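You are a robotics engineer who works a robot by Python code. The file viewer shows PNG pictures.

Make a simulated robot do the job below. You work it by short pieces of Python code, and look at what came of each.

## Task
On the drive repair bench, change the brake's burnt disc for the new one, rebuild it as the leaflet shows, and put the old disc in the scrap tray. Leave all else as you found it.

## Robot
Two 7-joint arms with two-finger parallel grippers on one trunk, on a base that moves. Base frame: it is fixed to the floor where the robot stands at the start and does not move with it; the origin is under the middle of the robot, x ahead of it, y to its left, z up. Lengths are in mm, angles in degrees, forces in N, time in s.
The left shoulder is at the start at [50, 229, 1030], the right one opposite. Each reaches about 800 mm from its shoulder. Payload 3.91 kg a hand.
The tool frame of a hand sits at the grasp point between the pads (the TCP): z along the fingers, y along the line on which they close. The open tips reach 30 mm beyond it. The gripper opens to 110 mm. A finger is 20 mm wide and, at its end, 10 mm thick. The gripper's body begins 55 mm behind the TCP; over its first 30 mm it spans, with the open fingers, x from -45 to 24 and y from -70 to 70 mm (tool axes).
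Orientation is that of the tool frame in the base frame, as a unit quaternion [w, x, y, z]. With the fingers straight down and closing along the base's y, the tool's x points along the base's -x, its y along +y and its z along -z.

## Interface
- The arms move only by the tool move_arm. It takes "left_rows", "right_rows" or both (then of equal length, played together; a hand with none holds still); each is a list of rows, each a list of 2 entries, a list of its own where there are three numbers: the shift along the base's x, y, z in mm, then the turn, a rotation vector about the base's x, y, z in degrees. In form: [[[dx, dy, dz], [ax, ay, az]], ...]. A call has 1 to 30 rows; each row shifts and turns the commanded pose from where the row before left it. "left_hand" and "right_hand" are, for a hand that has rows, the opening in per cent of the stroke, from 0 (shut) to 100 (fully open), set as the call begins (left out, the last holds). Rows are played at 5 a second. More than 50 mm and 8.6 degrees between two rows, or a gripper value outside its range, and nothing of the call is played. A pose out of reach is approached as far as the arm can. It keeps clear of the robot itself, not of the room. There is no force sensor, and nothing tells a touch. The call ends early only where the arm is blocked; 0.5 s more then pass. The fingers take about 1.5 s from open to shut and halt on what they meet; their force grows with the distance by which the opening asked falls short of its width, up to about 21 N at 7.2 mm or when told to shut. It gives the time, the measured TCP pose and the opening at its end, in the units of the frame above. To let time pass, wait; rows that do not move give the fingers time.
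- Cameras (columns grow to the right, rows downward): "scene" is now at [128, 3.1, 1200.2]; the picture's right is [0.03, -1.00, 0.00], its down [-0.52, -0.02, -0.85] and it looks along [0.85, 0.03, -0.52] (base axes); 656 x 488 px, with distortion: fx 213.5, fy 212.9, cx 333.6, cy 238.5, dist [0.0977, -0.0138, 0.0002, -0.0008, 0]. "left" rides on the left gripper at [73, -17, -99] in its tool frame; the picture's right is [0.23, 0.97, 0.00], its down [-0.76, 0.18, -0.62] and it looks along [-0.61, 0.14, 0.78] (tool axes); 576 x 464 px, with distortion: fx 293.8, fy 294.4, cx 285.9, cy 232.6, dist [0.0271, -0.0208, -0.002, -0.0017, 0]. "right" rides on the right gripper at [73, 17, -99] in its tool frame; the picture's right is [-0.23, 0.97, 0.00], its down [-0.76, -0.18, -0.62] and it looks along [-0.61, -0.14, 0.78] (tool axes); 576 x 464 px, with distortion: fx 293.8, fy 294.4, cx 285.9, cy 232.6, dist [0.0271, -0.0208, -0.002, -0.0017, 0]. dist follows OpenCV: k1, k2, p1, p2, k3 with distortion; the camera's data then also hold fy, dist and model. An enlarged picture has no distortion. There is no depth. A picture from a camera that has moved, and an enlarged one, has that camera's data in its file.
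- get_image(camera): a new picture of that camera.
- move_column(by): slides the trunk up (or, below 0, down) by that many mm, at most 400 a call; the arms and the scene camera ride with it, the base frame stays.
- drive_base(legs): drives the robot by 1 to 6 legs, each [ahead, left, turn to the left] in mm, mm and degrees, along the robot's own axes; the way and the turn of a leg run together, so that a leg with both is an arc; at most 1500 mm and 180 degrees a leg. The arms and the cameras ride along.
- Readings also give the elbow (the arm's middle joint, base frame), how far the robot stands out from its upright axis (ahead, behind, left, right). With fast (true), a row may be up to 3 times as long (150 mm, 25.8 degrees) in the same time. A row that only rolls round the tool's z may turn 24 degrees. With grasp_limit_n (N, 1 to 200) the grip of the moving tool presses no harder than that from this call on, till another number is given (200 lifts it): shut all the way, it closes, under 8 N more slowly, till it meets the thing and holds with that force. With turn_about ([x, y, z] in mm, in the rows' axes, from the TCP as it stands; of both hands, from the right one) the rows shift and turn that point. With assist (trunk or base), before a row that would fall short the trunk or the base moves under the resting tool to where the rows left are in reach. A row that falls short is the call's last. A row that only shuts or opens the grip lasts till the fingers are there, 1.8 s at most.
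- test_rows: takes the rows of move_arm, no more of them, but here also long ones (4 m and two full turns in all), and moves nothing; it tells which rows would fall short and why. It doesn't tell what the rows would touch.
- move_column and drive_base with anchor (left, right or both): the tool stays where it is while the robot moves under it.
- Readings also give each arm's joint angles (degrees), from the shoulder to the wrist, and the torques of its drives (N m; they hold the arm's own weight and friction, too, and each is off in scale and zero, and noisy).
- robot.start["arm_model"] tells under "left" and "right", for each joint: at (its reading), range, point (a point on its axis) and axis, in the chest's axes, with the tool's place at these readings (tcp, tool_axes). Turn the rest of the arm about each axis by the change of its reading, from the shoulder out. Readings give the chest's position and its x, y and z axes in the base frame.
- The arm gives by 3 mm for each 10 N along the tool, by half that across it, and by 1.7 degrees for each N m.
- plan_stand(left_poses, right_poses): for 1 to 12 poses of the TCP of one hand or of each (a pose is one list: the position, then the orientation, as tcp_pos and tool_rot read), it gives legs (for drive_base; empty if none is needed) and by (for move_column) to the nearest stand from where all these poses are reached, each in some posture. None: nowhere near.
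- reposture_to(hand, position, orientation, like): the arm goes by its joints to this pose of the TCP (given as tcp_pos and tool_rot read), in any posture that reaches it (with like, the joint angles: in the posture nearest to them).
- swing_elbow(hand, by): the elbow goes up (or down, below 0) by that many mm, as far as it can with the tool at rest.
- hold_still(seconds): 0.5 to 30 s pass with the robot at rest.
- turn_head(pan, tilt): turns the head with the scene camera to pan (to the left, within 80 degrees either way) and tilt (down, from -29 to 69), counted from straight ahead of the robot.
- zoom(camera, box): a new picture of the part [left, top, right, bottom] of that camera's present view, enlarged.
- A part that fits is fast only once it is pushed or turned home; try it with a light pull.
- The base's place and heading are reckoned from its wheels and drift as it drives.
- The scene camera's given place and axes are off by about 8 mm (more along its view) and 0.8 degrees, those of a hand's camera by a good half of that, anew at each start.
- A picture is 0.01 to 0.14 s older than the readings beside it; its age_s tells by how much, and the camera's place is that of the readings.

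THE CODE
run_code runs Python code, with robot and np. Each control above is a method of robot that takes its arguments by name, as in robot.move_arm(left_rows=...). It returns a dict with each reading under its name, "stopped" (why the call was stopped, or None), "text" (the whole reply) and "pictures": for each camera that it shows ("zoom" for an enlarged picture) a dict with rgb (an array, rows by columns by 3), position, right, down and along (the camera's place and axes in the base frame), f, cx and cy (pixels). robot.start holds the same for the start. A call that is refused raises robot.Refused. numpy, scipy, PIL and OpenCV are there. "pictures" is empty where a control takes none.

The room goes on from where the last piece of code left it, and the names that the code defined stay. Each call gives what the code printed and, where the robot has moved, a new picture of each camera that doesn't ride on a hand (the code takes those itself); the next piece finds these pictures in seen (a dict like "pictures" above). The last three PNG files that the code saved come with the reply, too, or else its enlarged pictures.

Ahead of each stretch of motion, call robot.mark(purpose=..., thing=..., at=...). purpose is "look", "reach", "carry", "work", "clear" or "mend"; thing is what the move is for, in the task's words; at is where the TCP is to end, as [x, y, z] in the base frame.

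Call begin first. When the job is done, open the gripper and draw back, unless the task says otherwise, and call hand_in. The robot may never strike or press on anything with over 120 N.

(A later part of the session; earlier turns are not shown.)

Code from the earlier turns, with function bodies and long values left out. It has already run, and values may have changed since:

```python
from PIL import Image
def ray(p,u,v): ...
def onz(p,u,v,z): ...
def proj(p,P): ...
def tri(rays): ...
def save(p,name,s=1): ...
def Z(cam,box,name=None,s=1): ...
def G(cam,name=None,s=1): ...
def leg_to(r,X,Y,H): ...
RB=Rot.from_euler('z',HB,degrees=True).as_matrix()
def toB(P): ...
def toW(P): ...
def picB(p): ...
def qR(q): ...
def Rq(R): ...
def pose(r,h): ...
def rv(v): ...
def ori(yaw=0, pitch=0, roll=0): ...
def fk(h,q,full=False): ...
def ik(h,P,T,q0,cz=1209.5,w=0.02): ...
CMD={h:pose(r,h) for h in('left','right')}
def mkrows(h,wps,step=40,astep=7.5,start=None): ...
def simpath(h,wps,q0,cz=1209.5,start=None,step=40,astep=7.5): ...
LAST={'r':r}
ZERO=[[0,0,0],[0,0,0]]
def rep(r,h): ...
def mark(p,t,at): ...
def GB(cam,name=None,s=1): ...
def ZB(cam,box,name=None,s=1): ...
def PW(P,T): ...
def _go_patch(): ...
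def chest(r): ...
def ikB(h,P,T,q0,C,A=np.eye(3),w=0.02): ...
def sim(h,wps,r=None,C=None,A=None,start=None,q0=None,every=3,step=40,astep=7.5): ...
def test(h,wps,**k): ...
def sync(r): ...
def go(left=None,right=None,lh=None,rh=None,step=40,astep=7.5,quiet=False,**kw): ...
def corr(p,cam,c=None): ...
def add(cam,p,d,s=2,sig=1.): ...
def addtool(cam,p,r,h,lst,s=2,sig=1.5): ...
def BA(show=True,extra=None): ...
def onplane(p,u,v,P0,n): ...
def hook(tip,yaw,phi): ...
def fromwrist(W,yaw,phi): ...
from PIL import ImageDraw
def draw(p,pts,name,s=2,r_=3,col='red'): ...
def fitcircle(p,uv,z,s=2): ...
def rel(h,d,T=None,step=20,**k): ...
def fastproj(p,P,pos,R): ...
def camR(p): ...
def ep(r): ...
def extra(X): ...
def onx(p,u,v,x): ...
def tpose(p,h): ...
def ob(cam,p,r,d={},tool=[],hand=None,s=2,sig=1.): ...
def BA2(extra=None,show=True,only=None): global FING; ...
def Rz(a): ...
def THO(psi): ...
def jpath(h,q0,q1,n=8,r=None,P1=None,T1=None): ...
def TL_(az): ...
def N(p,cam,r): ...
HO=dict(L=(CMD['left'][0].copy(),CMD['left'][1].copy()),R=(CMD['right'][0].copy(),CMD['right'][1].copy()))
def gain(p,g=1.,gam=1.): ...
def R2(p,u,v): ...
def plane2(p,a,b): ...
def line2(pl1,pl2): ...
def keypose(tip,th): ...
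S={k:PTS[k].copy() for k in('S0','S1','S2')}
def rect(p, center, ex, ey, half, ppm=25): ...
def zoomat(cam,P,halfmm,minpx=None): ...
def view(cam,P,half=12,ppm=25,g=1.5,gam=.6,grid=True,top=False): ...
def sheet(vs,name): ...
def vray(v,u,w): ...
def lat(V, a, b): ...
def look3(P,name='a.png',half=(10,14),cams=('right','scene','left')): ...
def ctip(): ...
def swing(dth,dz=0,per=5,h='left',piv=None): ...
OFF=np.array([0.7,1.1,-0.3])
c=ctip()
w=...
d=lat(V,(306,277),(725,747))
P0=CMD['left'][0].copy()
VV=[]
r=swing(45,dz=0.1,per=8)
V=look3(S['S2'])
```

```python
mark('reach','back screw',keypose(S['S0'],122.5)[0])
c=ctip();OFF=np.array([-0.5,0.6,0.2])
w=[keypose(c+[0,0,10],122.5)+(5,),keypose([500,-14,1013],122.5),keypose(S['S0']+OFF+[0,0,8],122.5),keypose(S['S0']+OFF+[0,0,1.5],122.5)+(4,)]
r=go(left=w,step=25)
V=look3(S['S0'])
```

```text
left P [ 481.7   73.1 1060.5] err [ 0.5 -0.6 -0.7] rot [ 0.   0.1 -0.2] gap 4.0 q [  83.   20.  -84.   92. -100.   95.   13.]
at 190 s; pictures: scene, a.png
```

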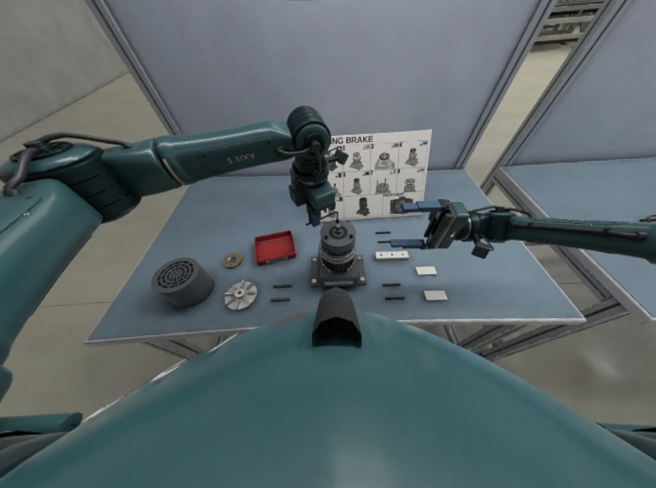

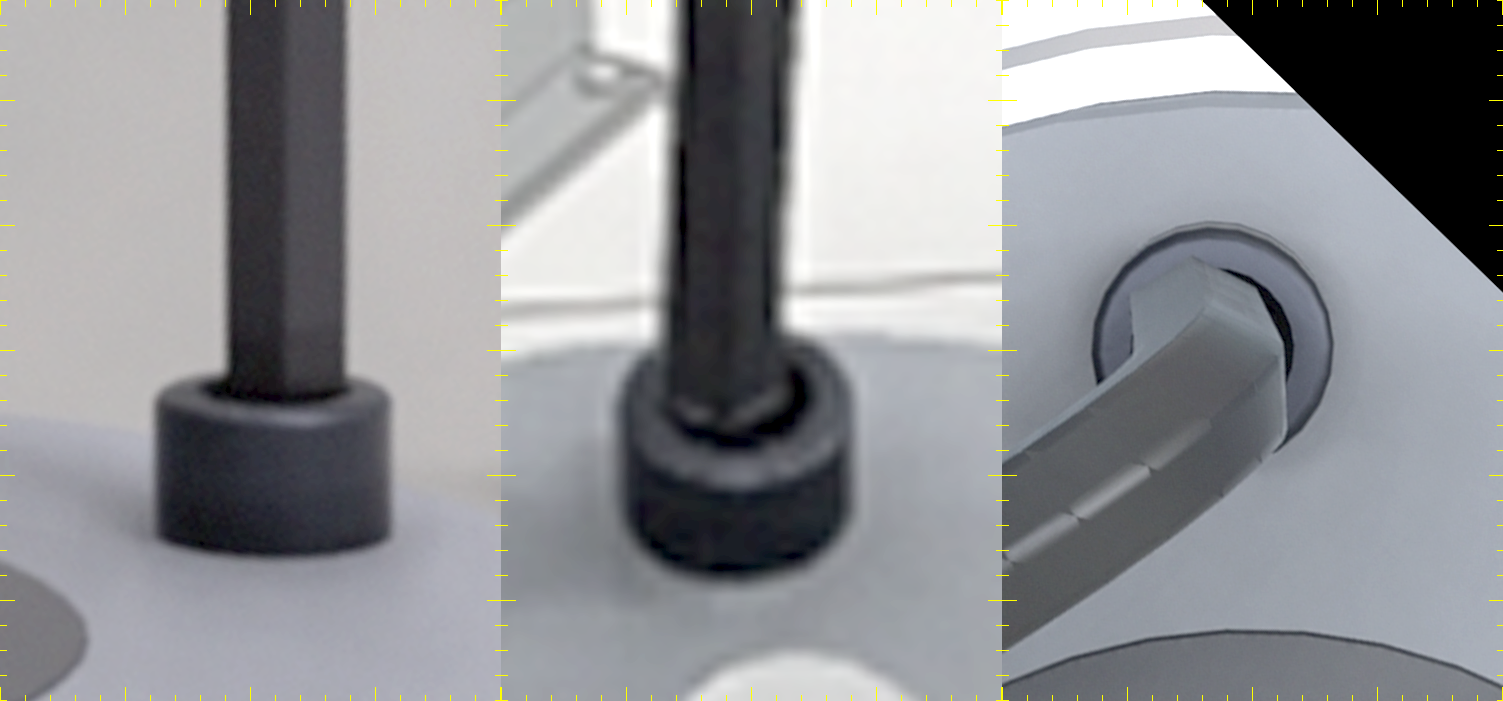

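```python
d=lat(V,(288,273),(723,738));print(d)
P0=CMD['left'][0].copy()
r=go(left=[(P0+d,None),(P0+d+[0,0,-4.1],None,2)]);print(r['left_joint torques'])
V=look3(S['S0'])
```

```text
[-1.  -0.6  0. ]
left P [ 481.1   71.8 1059.1] err [ 0.9 -1.3  2. ] rot [ 0.2 -0.   0. ] gap 4.0 q [  82.   20.  -84.   92. -100.   95.   13.]
[16.35, -0.03, 5.6, 0.88, 0.14, -0.12, -0.01]
at 191 s; pictures: scene, a.png
```

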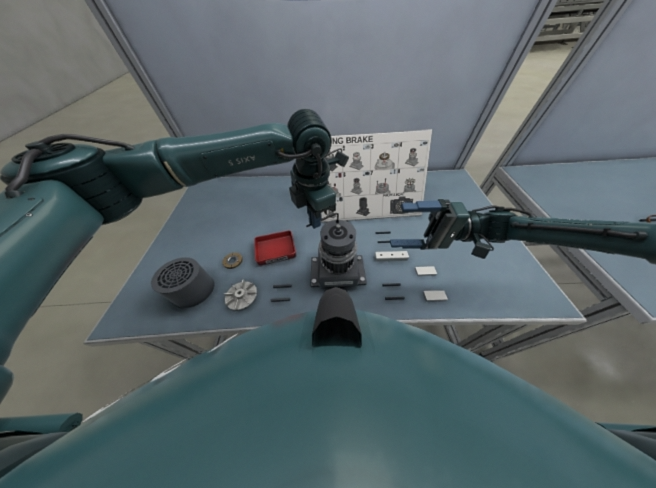

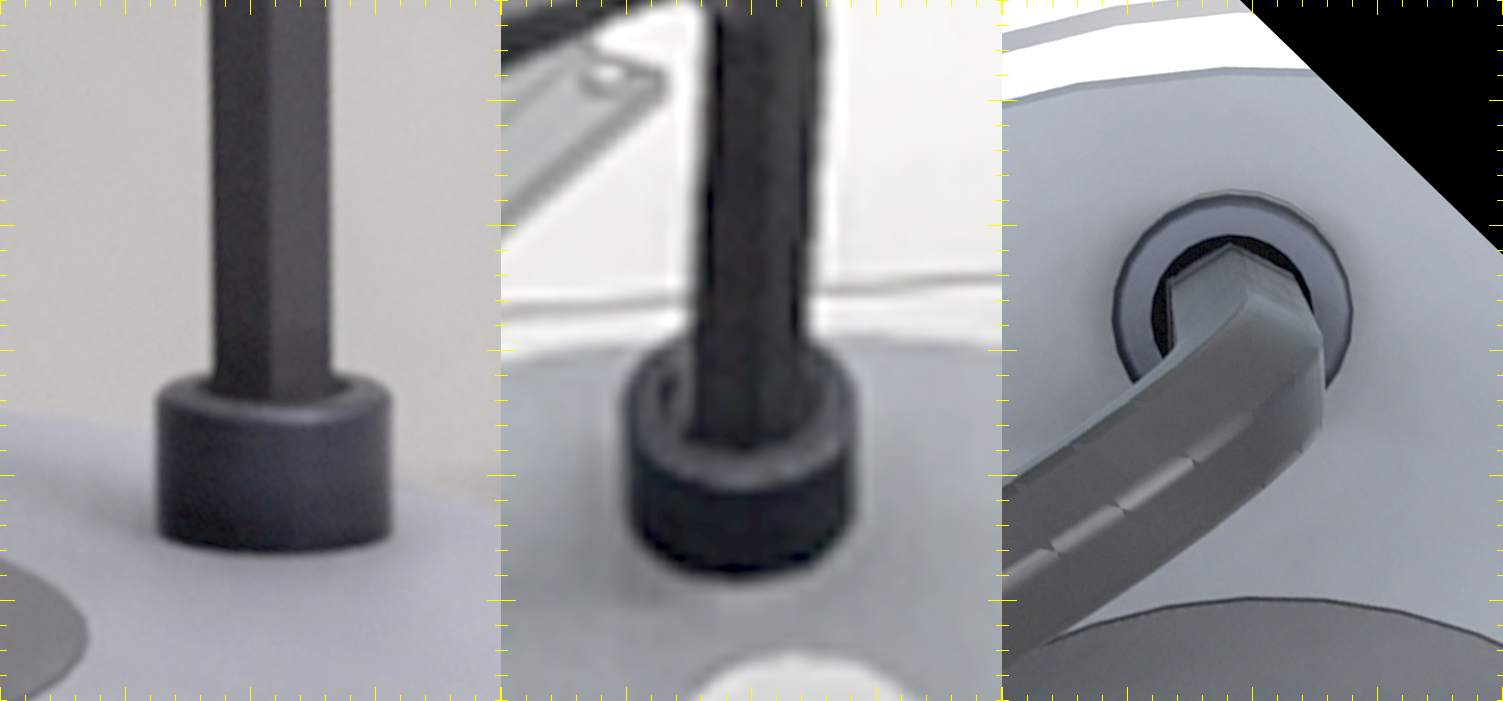

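```python
mark('work','back screw',keypose(S['S0'],182)[0])
print(ctip()-S['S0'])
r=swing(12,per=4)
r=swing(48,dz=0.12,per=8)
V=look3(S['S0'])
```

```text
[-1.5  0.  -2.4]
left P [ 470.4   62.1 1058.9] err [ 1.3 -2.   1.8] rot [ 0.3 -0.  -0.2] gap 4.0 q [  82.   19.  -84.   93. -100.   96.   27.]
 torq [15.41, -0.05, 5.16, 1.07, 0.57, 0.27, 0.07]
left P [ 451.4   11.  1057. ] err [ 1.9 -0.7 -0.2] rot [ 0.1 -0.3  0.2] gap 4.0 q [  80.   10.  -82.   88. -101.  100.   80.]
 torq [14.04, -1.13, 5.07, 2.36, 1.48, 0.29, 0.09]
at 194 s; pictures: scene, a.png
```

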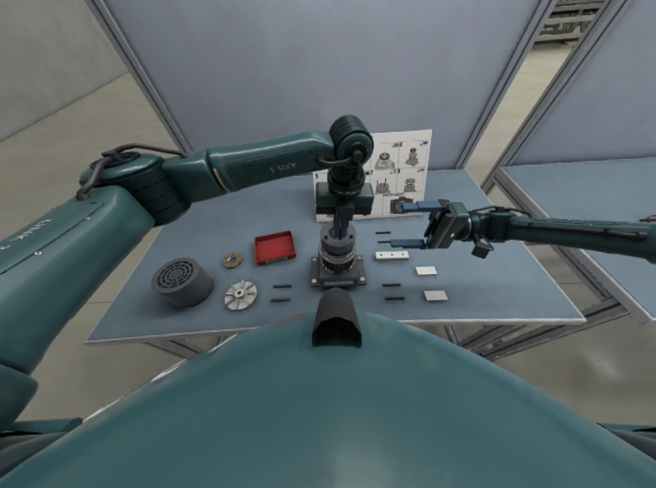

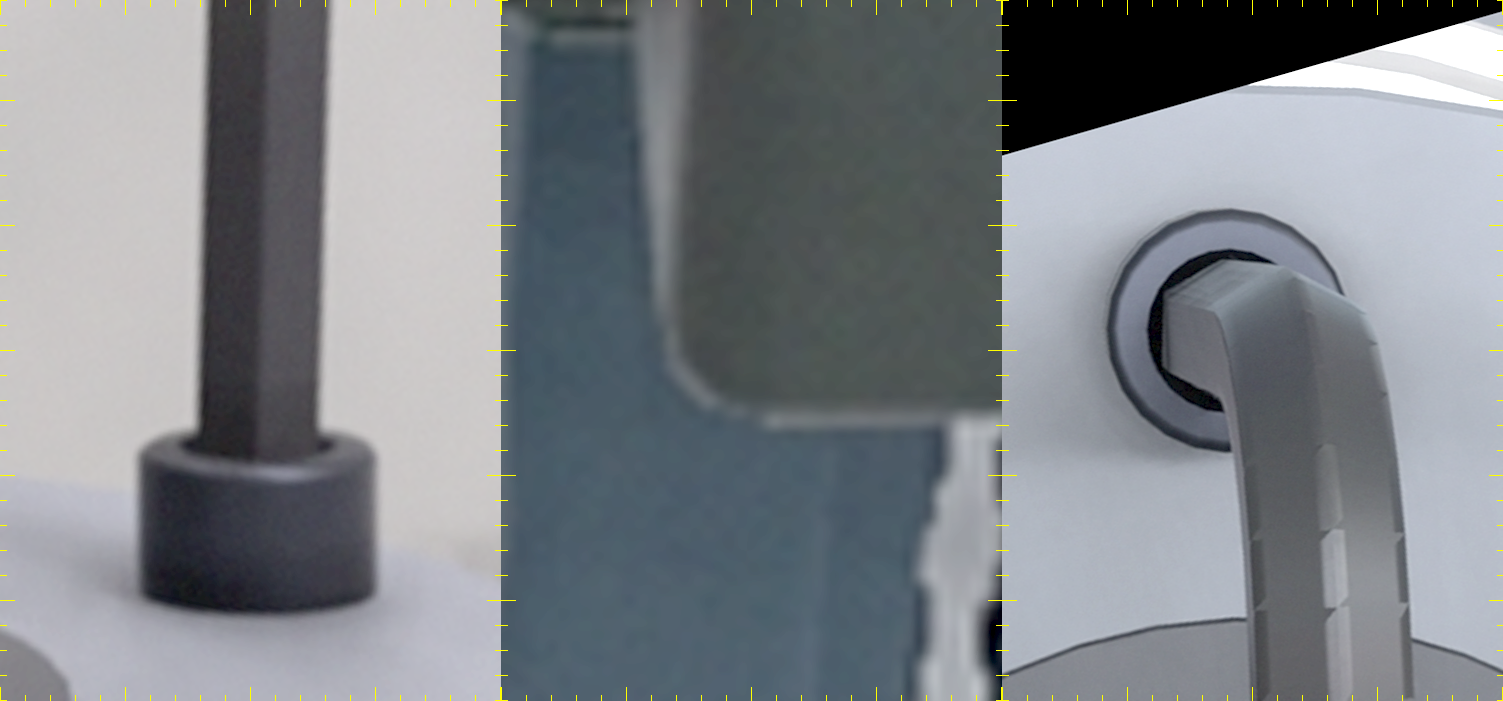

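```python
r=rel('left',[-1.1,0.2,0]);print(r['left_joint torques'])
V=look3(S['S0'])
```

```text
left P [ 451.1   11.1 1056.8] err [ 2.7 -0.7 -0.4] rot [ 0.1 -0.5  0.2] gap 4.0 q [  80.   10.  -82.   88. -101.  100.   80.]
[13.95, -1.35, 4.25, 2.92, 1.87, 0.44, 0.13]
at 194 s; pictures: scene, a.png
```

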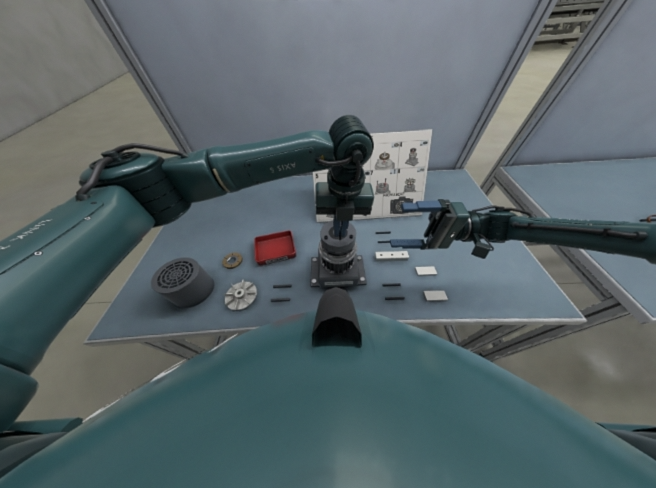

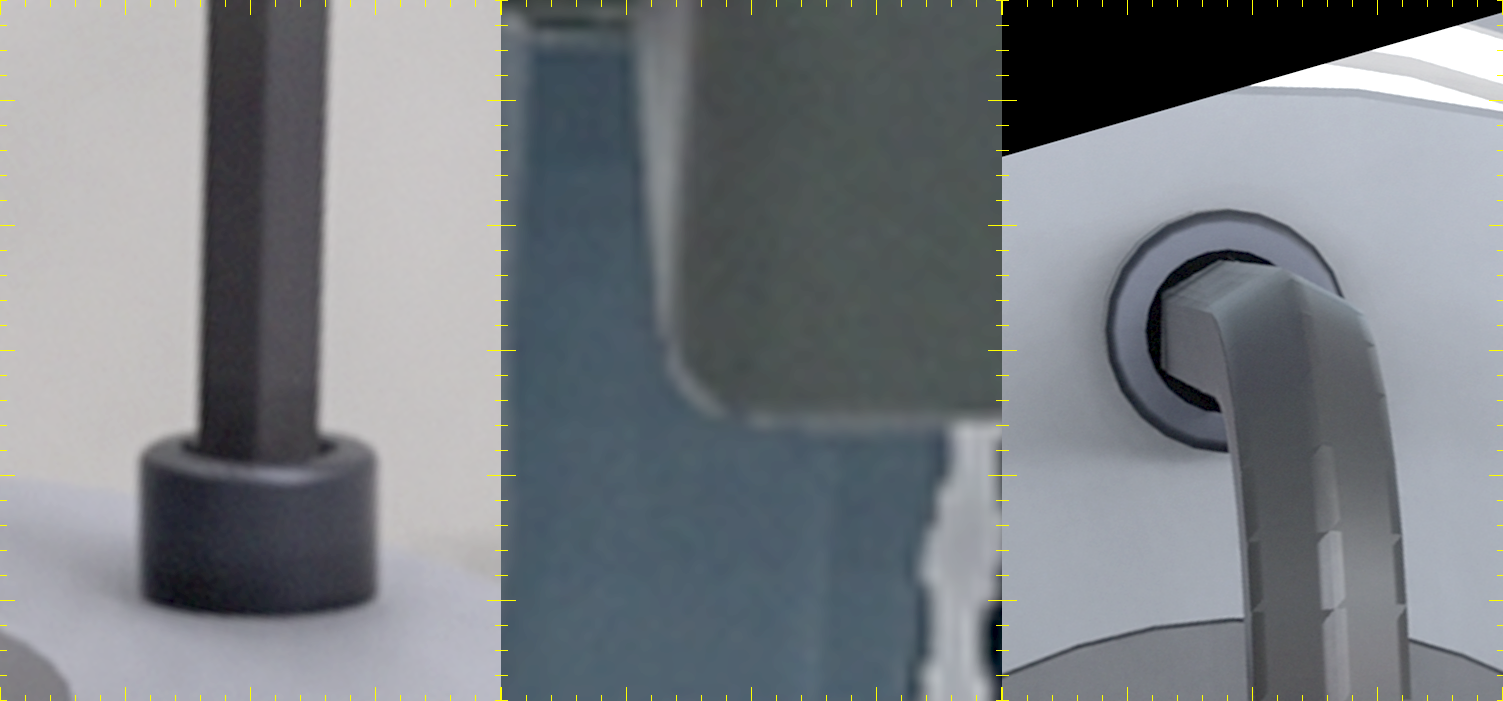

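```python
r=rel('left',[3.5,-0.3,0]);print(r['left_joint torques'],chest(r)[0],r['robot x, y, heading'])
V=look3(S['S0'])
a=ZB('right',[200,60,360,220],'b.png',1.5)
```

```text
left P [ 451.6   10.7 1057.2] err [-0.4 -0.8 -0. ] rot [0.3 0.2 0.1] gap 4.0 q [  80.    9.  -82.   88. -100.  100.   79.]
[16.39, -1.43, 5.25, 1.93, 0.7, 0.02, 0.04] [  10.7   23.5 1269.7] [1217.1, -476.2, 102.5]
at 195 s; pictures: scene, a.png, b.png
```

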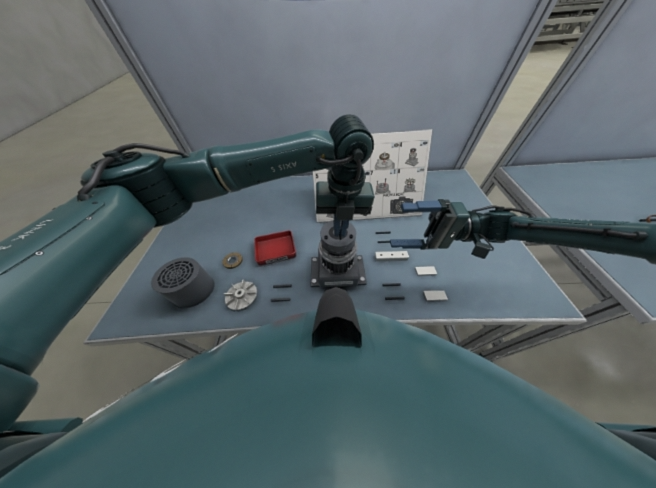

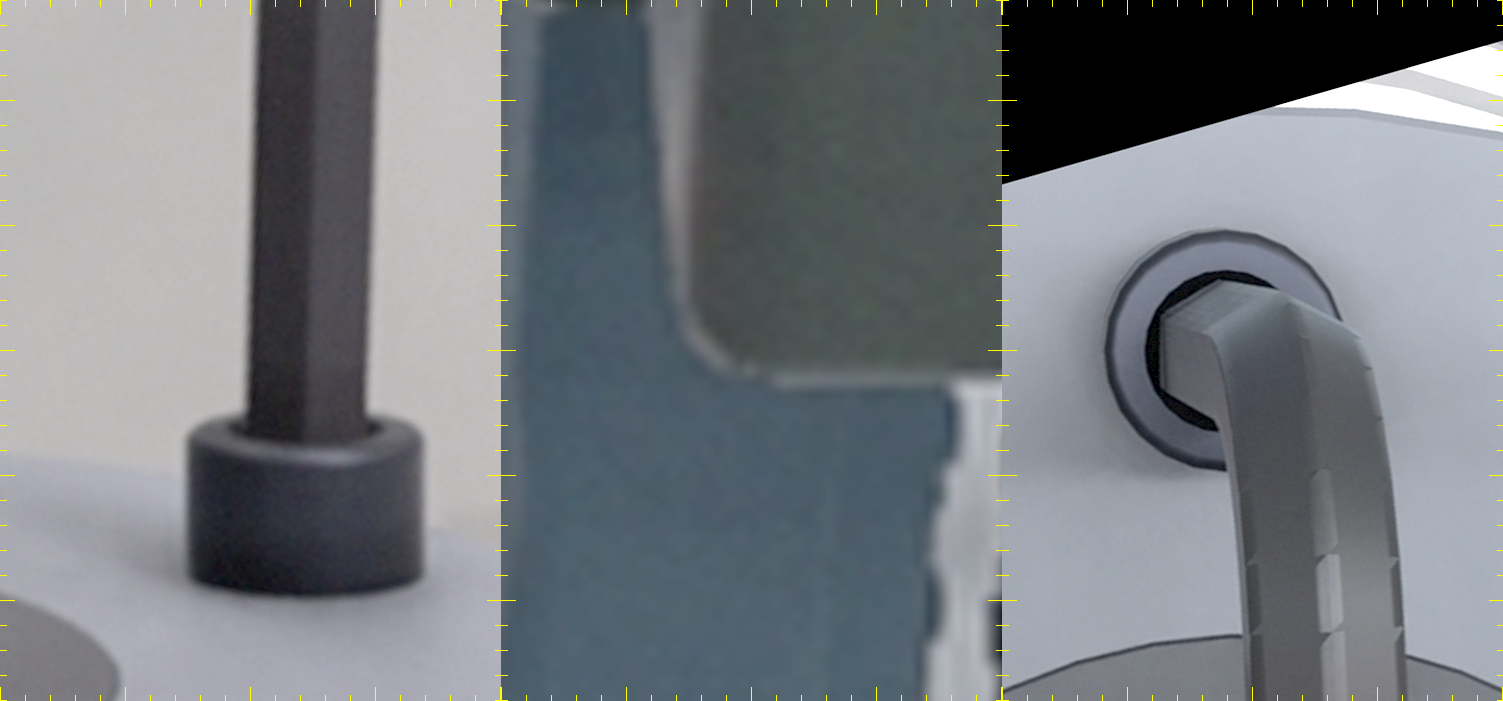

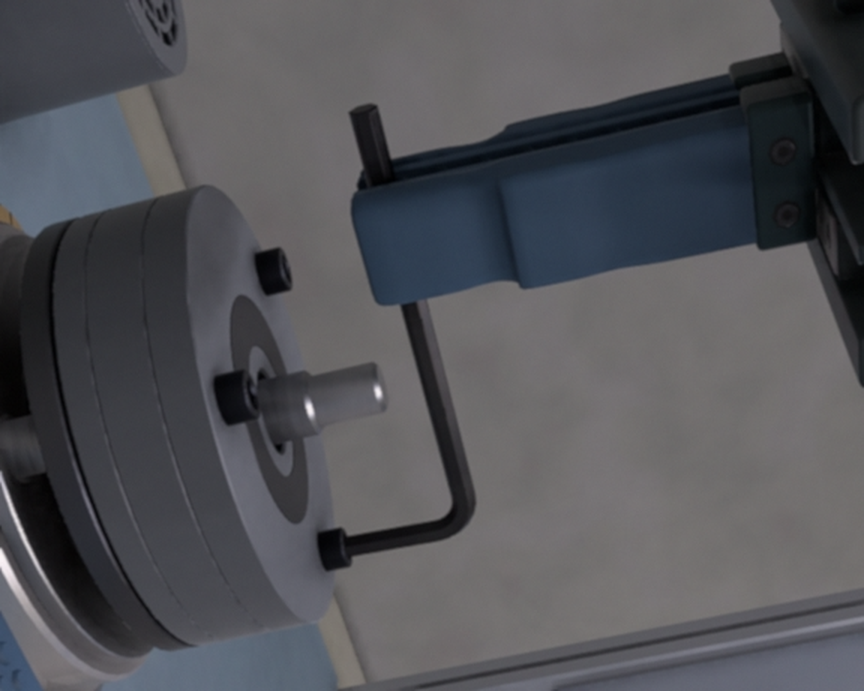

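```python
mark('carry','hex key',HO['L'][0])
P0=CMD['left'][0].copy()
w=[(P0+[1.5,0,0],None),(P0+[1.5,0,8],None,4),(P0+[0,0,32],None,24),HO['L']]
r=go(left=w)
e4r=r;e4l=ZB('left',[240,0,420,200],'a.png',1.5);e4k=ZB('right',[230,0,330,90],'b.png',1.5)
```

```text
left P [ 437.1   12.4 1095.3] err [-0.2 -0.7  1.1] rot [-0.1 -0.2  0. ] gap 4.0 q [ 88.  13. -84.  94. -92.  95. -52.]
at 200 s; pictures: scene, a.png, b.png
```

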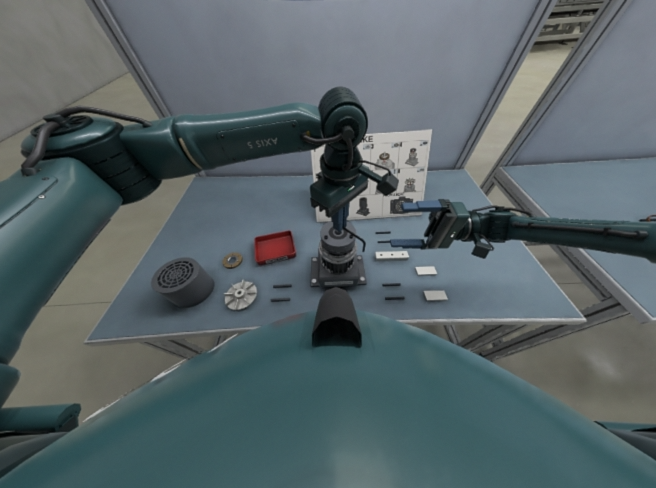

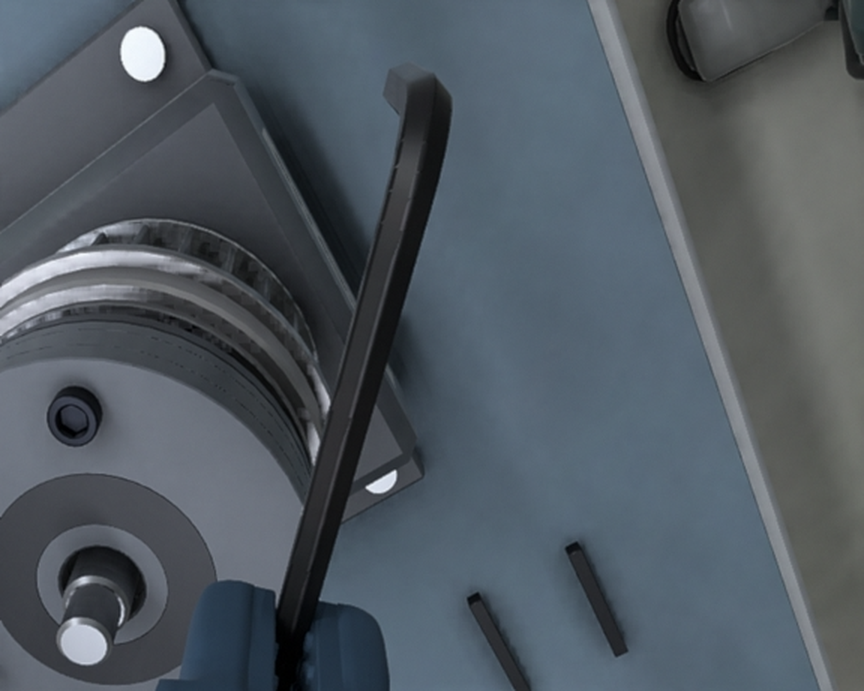

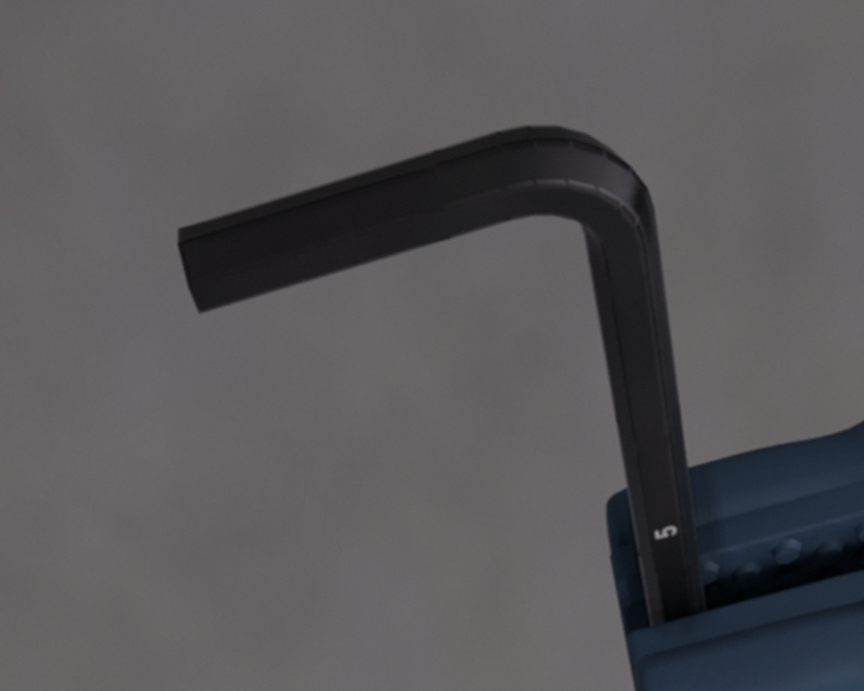

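```python
mark('reach','hex key',HO['R'][0])
r=go(right=[([418,-100,1068],None),(HO['R'][0]+[0,0,-0.5],HO['R'][1],18)],rh=32)
a=ZB('scene',[300,195,390,270],'a.png',1.5)
r=go(right=[(None,None)],rh=0)
b=ZB('scene',[300,195,390,270],'b.png',1.5)
```

```text
right P [ 413.2  -44.7 1070.6] err [-1.8  0.3  1.1] rot [-0.3  0.2  0. ] gap 35.7 q [  76.   54. -110.  105.   17.   42.  137.]
right P [ 413.1  -44.7 1071. ] err [-1.9  0.3  1.5] rot [-0.2  0.2 -0.1] gap 5.0 q [  76.   54. -110.  105.   17.   42.  137.]
at 203 s; pictures: scene, a.png, b.png
```

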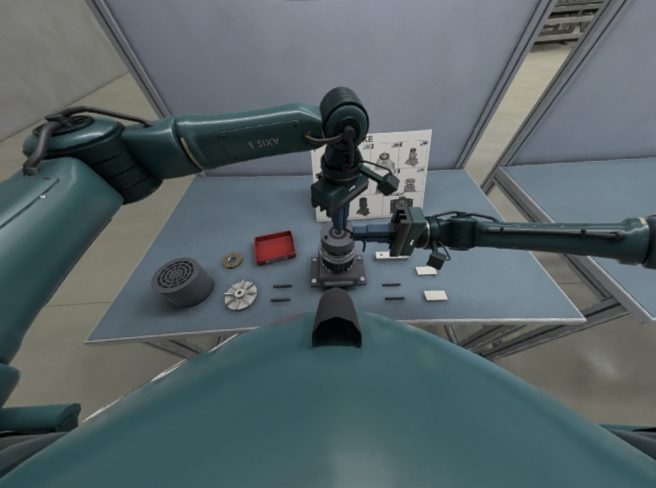

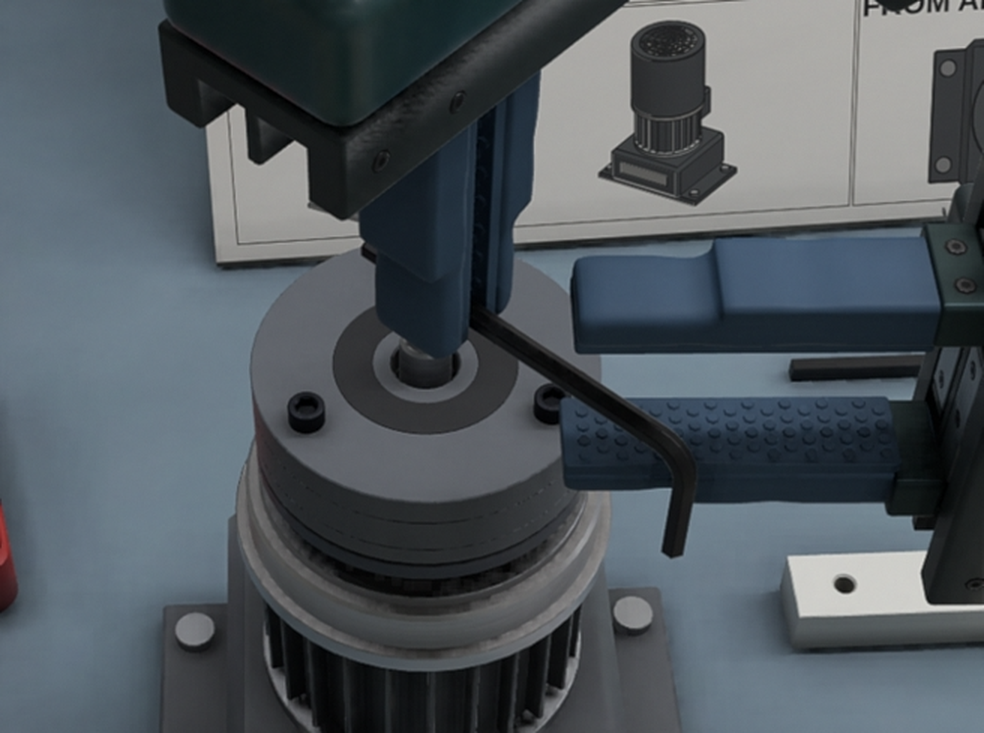

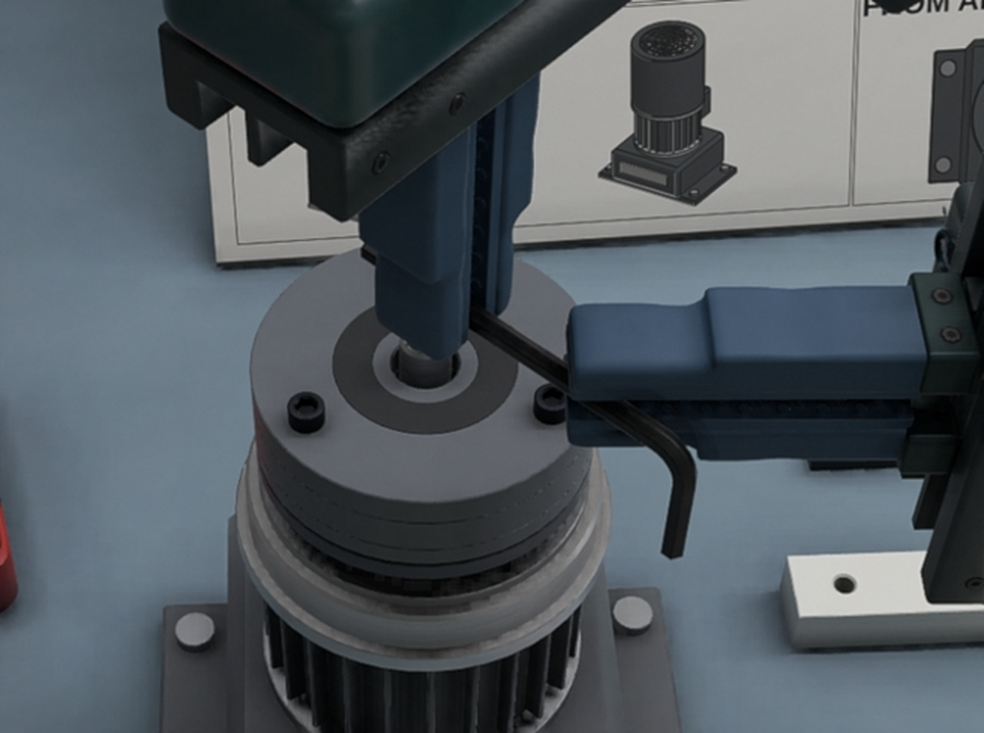

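```python
mark('clear','hex key',HO['L'][0]+[0,0,20])
r=go(left=[(None,None)],lh=17,quiet=True)
r=go(left=[(HO['L'][0]+[0,0,14],None)],quiet=True)
OBSP=np.array([500,-150,1040.])
mark('reach','front left screw',[S['S1'][0],S['S1'][1],1028])
wr=[([425,-110,1068],None),(OBSP,None)]
wl=[([450,40,1106],TL_(-165)),([S['S1'][0],S['S1'][1]+.8,1065],TL_(-205)),([S['S1'][0],S['S1'][1]+.8,1037],TL_(-226),14)]
r=go(left=wl,right=wr,astep=8.3)
V=[view('right',S['S1']+[0,0,3],(22,14),ppm=14),view('scene',S['S1']+[0,0,3],(22,14),ppm=14)];sheet(V,'a.png')
g1r=r;g1=ZB('left',[235,135,335,215],'b.png',1.5);g1rr=GB('right','c.png',1.5)
```

```text
left P [ 462.9   44.3 1041. ] err [-0.6 -2.3  4. ] rot [-0.3 -0.2 -0.3] gap 18.9 q [  83.   18.  -89.   92.  -96.   89. -152.]
right P [ 499.5 -149.3 1041.4] err [-0.5  0.7  1.4] rot [-0.1  0.1 -0. ] gap 4.9 q [  75.   50. -111.   74.   14.   68.  144.]
at 207 s; pictures: scene, a.png, b.png, c.png
```

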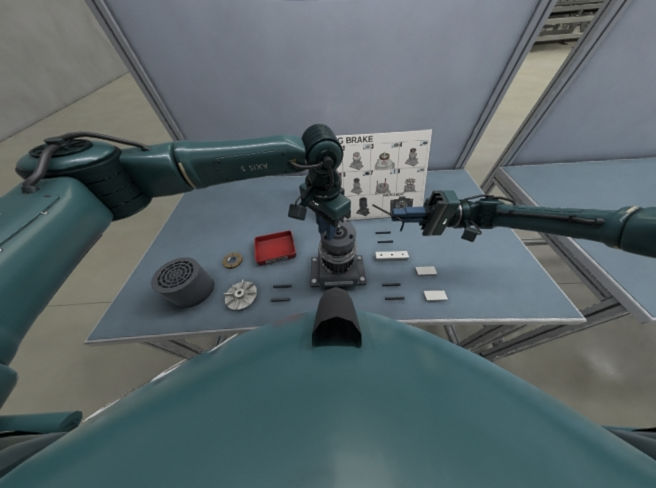

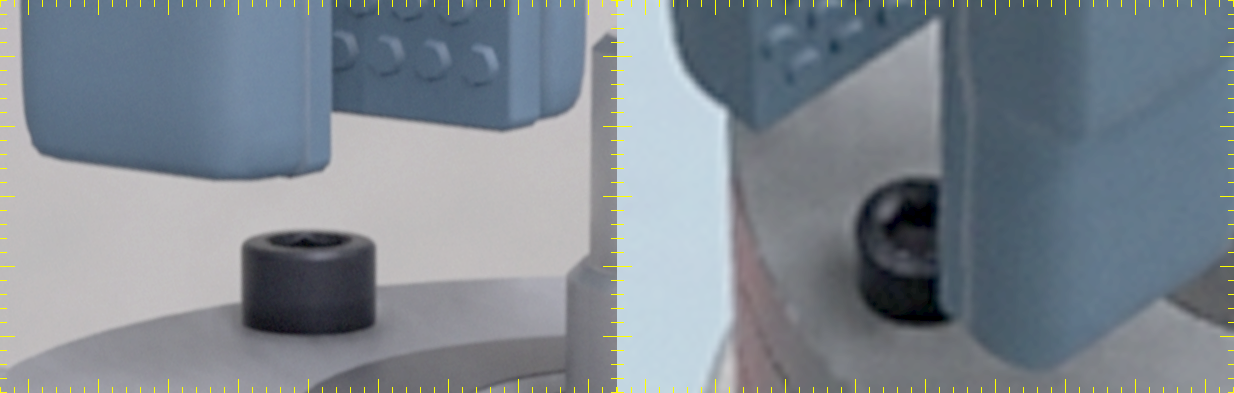

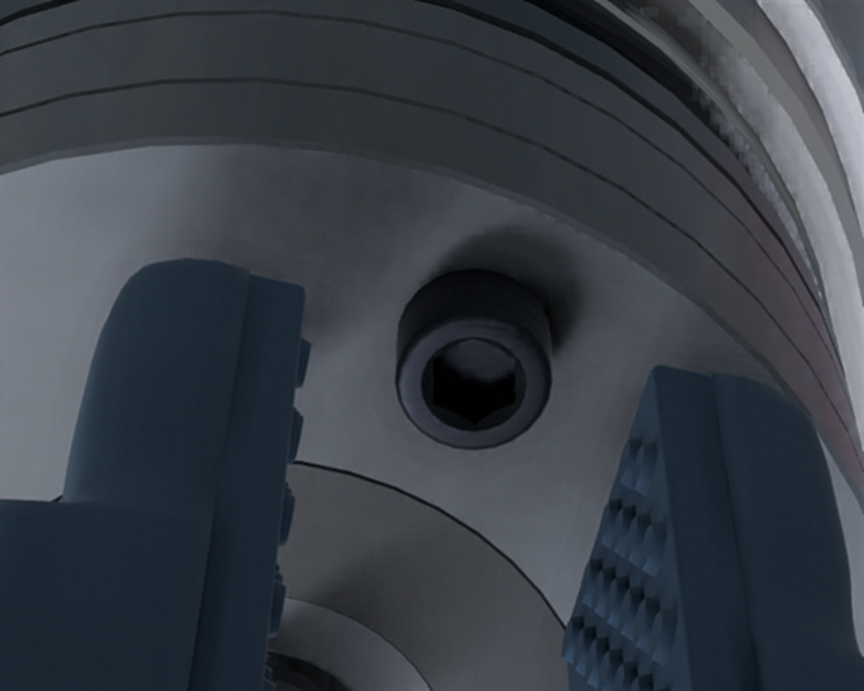

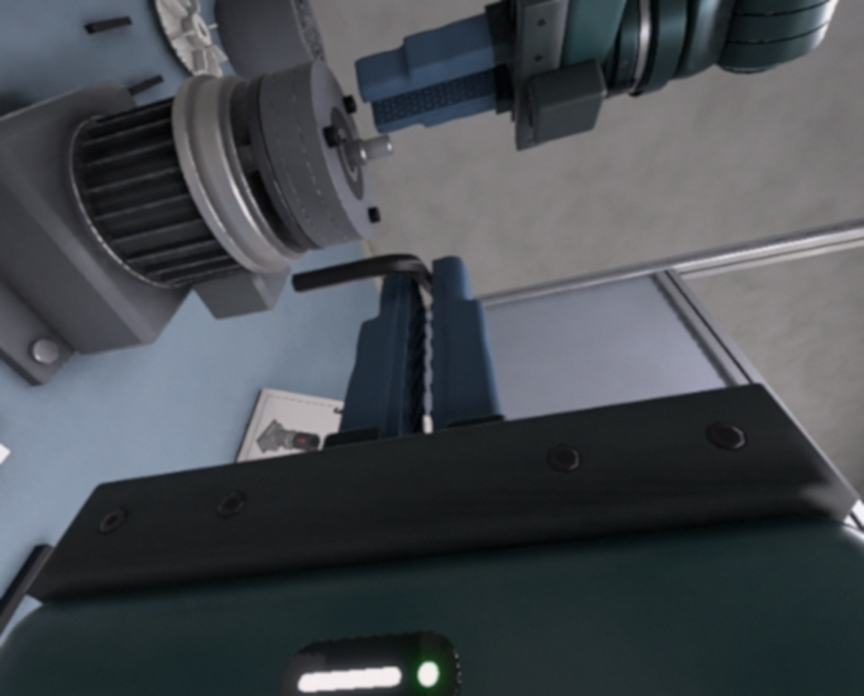

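```python
def toolcam(p,h='left'):
    # picture with its pose given in the tool frame
    P,T=tpose(p,h);q=corr(p,h);q.pop('_R',None)
    q['position']=T.T@(q['position']-P)
    for a in('right','down','along'): q[a]=T.T@q[a]
    return q
def tz(p,u,v,z,s,h='left'): return onz(toolcam(p,h),(u-(s-1)/2)/s,(v-(s-1)/2)/s,z)
for z in(37,38,39):
    print(z,np.array2string(tz(g1,474,382,z,1.5),precision=2),np.linalg.norm(tz(g1,396,375,z,1.5)-tz(g1,551,392,z,1.5)).round(2))
print(fastproj(toolcam(g1),np.array([[9.63,-10.4,29.74],[9.63,10.4,29.74]]),toolcam(g1)['position'],camR(toolcam(g1)))*1.5)
print(chest(g1r)[0])
```

```text
37 [ 2.37  1.34 37.  ] 9.6
38 [ 1.85  1.47 38.  ] 9.67
39 [ 1.33  1.6  39.  ] 9.74
[[304.3 288.5]
 [655.9 365.9]]
[  10.8   23.3 1269.6]
at 207 s; pictures: none, as the robot has not moved
```

```python
r=go(left=[(CMD['left'][0]+[0.3,2.0,-4],None),(CMD['left'][0]+[0.3,2.0,-13],None,5)])
def look2(P,name='a.png',half=(22,14),ppm=14):
    V=[view('right',np.array(P)+[0,0,3],half,ppm=ppm),view('scene',np.array(P)+[0,0,3],half,ppm=ppm)];sheet(V,name);return V
V=look2(S['S1']);g2=ZB('left',[235,135,335,215],'b.png',1.5)
```

```text
left P [ 462.2   47.4 1026.7] err [-1.7 -1.1  2.7] rot [-0.3 -0.2  0. ] gap 18.9 q [  82.   18.  -90.   92.  -98.   88. -152.]
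at 208 s; pictures: scene, a.png, b.png
```

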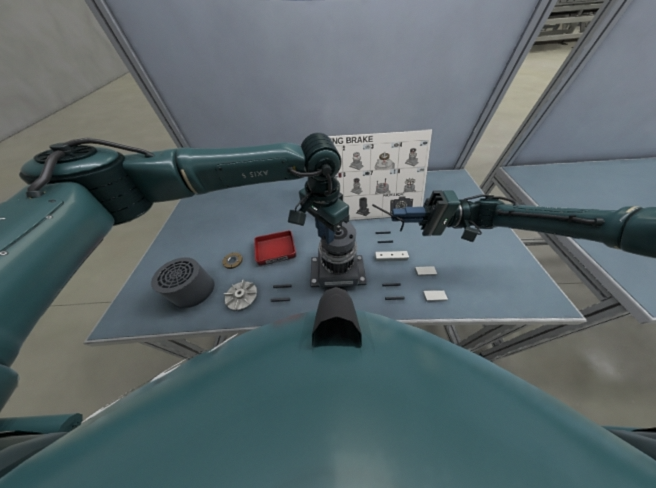

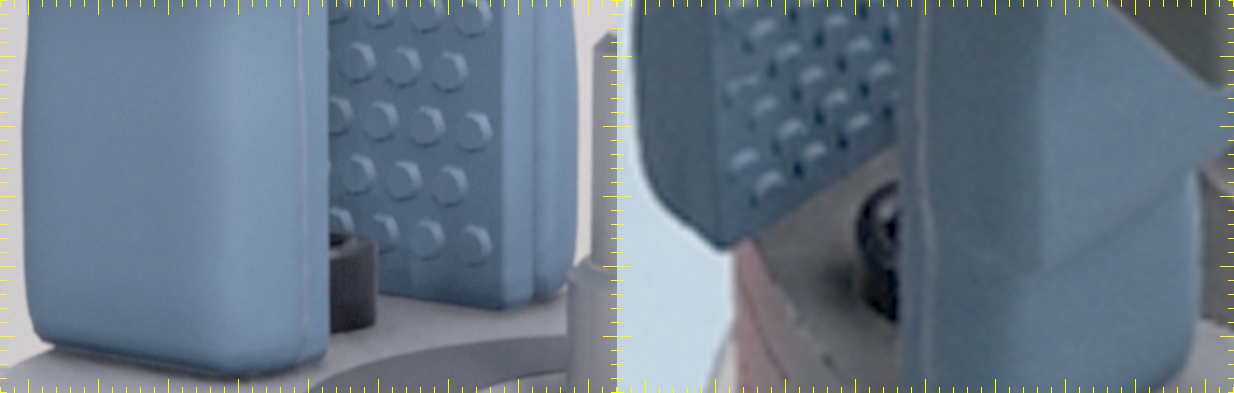

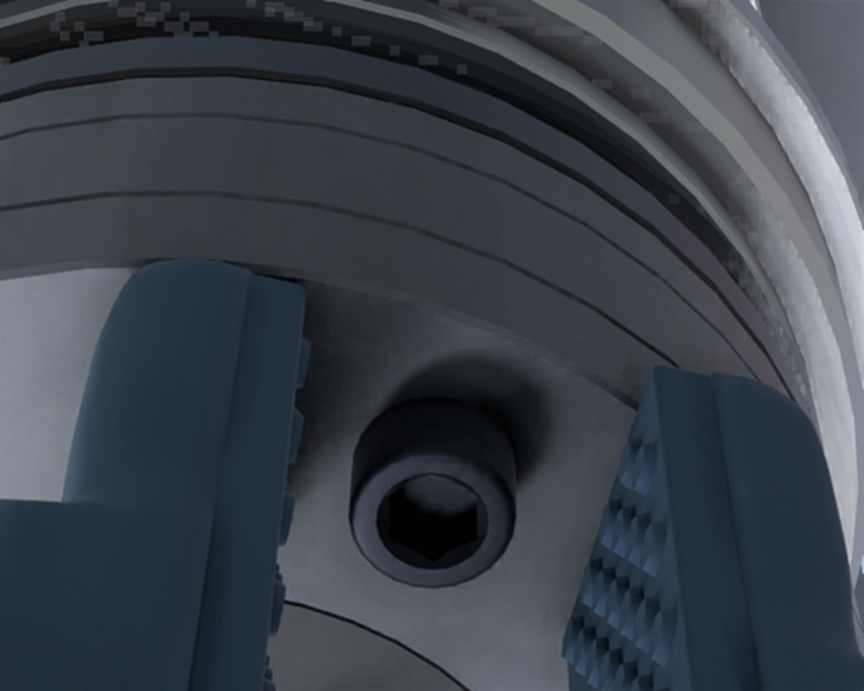

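```python
e=tz(g2,433,519,25,1.5);print(np.array2string(e,precision=2),np.linalg.norm(tz(g2,350,510,25,1.5)-tz(g2,516,529,25,1.5)).round(2))
def roll(deg,h='left',hand=None,per=23.5,**kw):
    n=int(np.ceil(abs(deg)/per));z=CMD[h][1][:,2];a=-z*deg/n   # deg>0: anticlockwise seen from above
    rows=[[[0,0,0],(RB@a).tolist()]]*n;k={h+'_rows':rows}
    if hand is not None: k[h+'_hand']=hand
    r=robot.move_arm(**k,**kw);LAST['r']=r
    ex={k:r[k] for k in r if k not in robot.start and 'joints allow' not in k}
    CMD[h]=(CMD[h][0],rv(a*n)@CMD[h][1])
    if r['stopped'] or ex:
        print('!!',r['stopped'],ex);rep(r,h);CMD[h]=pose(r,h);raise RuntimeError('stopped')
    return r
dxy=CMD['left'][1]@np.r_[e[:2],0]
r=go(left=[(CMD['left'][0]+dxy,None)],lh=0)
mark('work','front left screw',CMD['left'][0])
r=roll(316);rep(r,'left');print(r['left_joint torques'])
V=look2(S['S1']);g3=ZB('left',[235,135,335,215],'b.png',1.5)
```

```text
[-0.62 -0.43 25.  ] 9.77
left P [ 462.8   45.8 1027. ] err [-1.1 -2.   3. ] rot [-0.3 -0.3  0. ] gap 9.0 q [  82.   18.  -90.   92.  -98.   88. -152.]
left P [ 462.    46.4 1028.1] err [-1.9 -1.4  4.1] rot [-0.  -0.2 -0. ] gap 8.9 q [  69.   16.  -72.   92. -110.  102.  160.]
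[14.49, -0.3, 4.25, 1.62, 0.12, -0.01, 0.15]
at 212 s; pictures: scene, a.png, b.png
```

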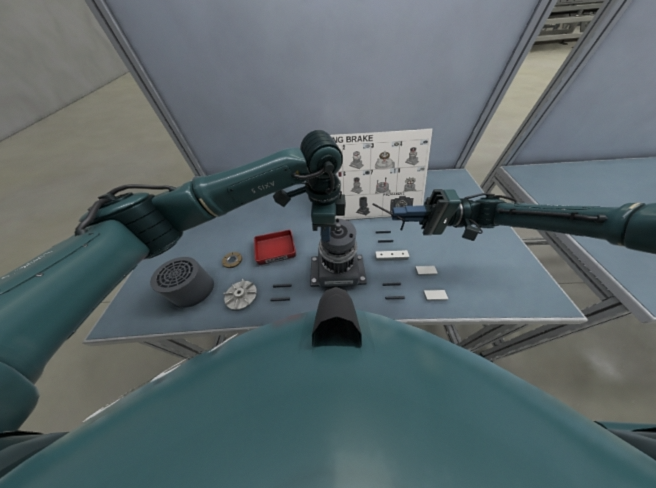

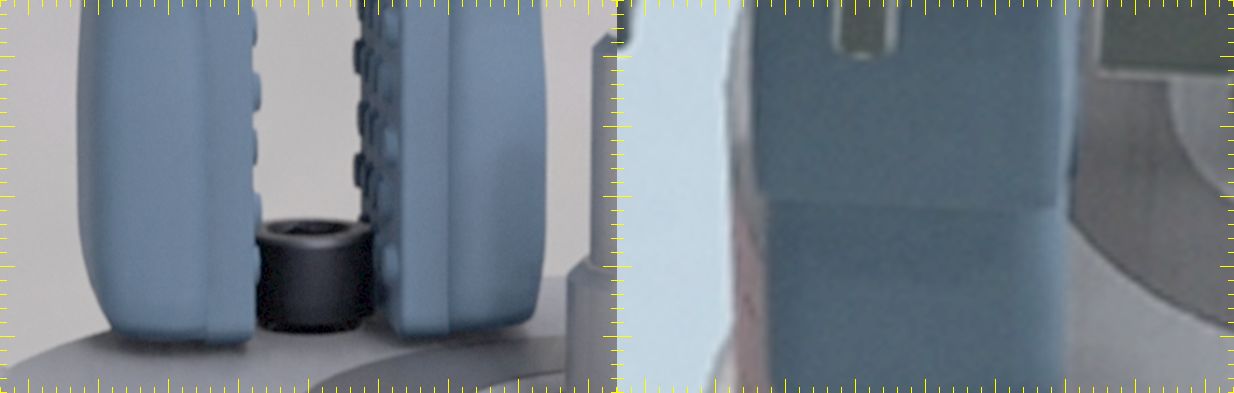

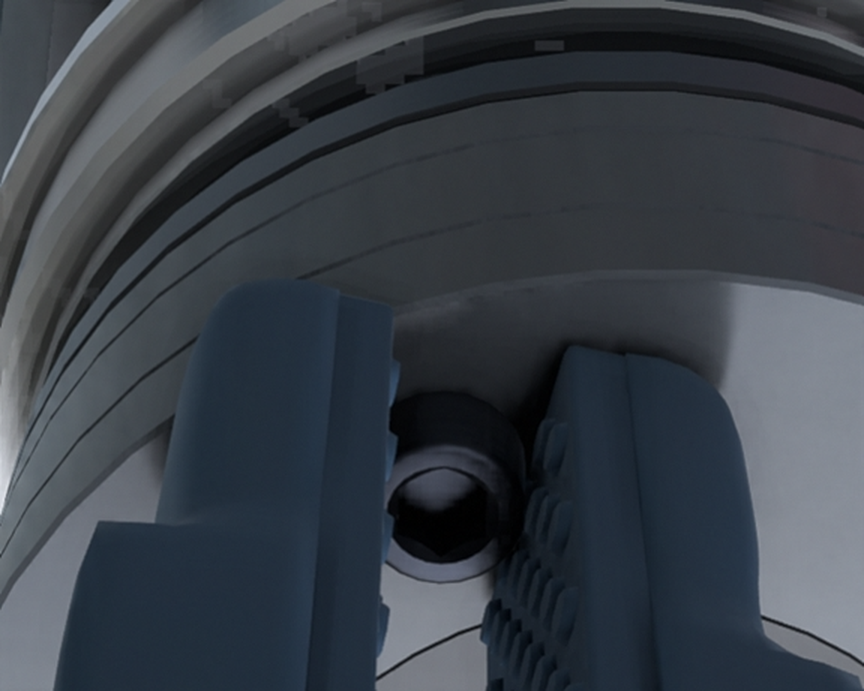

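```python
RBOX=[165,25,295,175]
ref=corr(ZB('right',RBOX),'right');ref.pop('_R',None)
def side(P=None,half=(52,24),ppm=11,g=1.4,gam=.7,box=None):
    p=dict(ref);p['rgb']=ZB('right',RBOX)['rgb'];P=np.array([483,15,1003.]) if P is None else np.array(P,float)
    d=P-p['position'];d/=np.linalg.norm(d);ex=np.cross(d,[0,0,1.]);ex/=np.linalg.norm(ex);ey=np.cross(ex,d)
    im=(np.clip(rect(p,P,ex,ey,half,ppm)/255.*g,0,1)**gam*255).astype(np.uint8);I=Image.fromarray(im);D=ImageDraw.Draw(I);W,H=I.size
    for k in range(-int(half[1]),int(half[1])+1):
        y=H//2+k*ppm;L=14 if k%5==0 else 6;D.line([0,y,L,y],fill='yellow');D.line([W-L,y,W,y],fill='yellow')
    return dict(I=I,P=P,ex=ex,ey=ey,d=d,ppm=ppm,pos=p['position'])
def regrip(deg,dz,op=16,h='left'):
    # open, wind the wrist by deg while shifting dz, close
    n=int(np.ceil(abs(deg)/23.5));z=CMD[h][1][:,2];a=-z*deg/n
    rows=[ZERO]+([[[0,0,dz],[0,0,0]]] if dz>0 else [])+[[[0,0,0],(RB@a).tolist()]]*n+([[[0,0,dz],[0,0,0]]] if dz<0 else [])
    r=robot.move_arm(**{h+'_rows':rows,h+'_hand':op});LAST['r']=r
    CMD[h]=(CMD[h][0]+[0,0,dz],rv(a*n)@CMD[h][1])
    if r['stopped'] or 'cut short' in r: print('!!',r['text'][-300:]);raise RuntimeError('stopped')
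    return r
def stroke(deg,h='left'):
    n=int(np.ceil(abs(deg)/23.5));z=CMD[h][1][:,2];a=-z*deg/n
    rows=[ZERO]+[[[0,0,0],(RB@a).tolist()]]*n
    r=robot.move_arm(**{h+'_rows':rows,h+'_hand':0});LAST['r']=r
    CMD[h]=(CMD[h][0],rv(a*n)@CMD[h][1])
    if r['stopped'] or 'cut short' in r: print('!!',r['text'][-300:]);raise RuntimeError('stopped')
    print('t',r['time'],'gap',r[h+'_finger_gap'],'err',pose(r,h)[0]-CMD[h][0],'q7',r[h+'_joint angles'][6],'tq',r[h+'_joint torques'][4:])
    return r
VV=[side(S['S1']+[0,0,3],(14,14),14)]
for i in range(2):
    regrip(-316,0.9);stroke(316);VV.append(side(S['S1']+[0,0,3],(14,14),14))
sheet(VV,'a.png')
```

```text
t 219.3 gap 8.8 err [-1.4 -1.7  2.5] q7 161.1 tq [0.13, -0.34, 0.17]
t 227.0 gap 8.9 err [-2.8 -2.3  3. ] q7 160.7 tq [0.03, -0.01, 0.08]
at 227 s; pictures: scene, a.png
```

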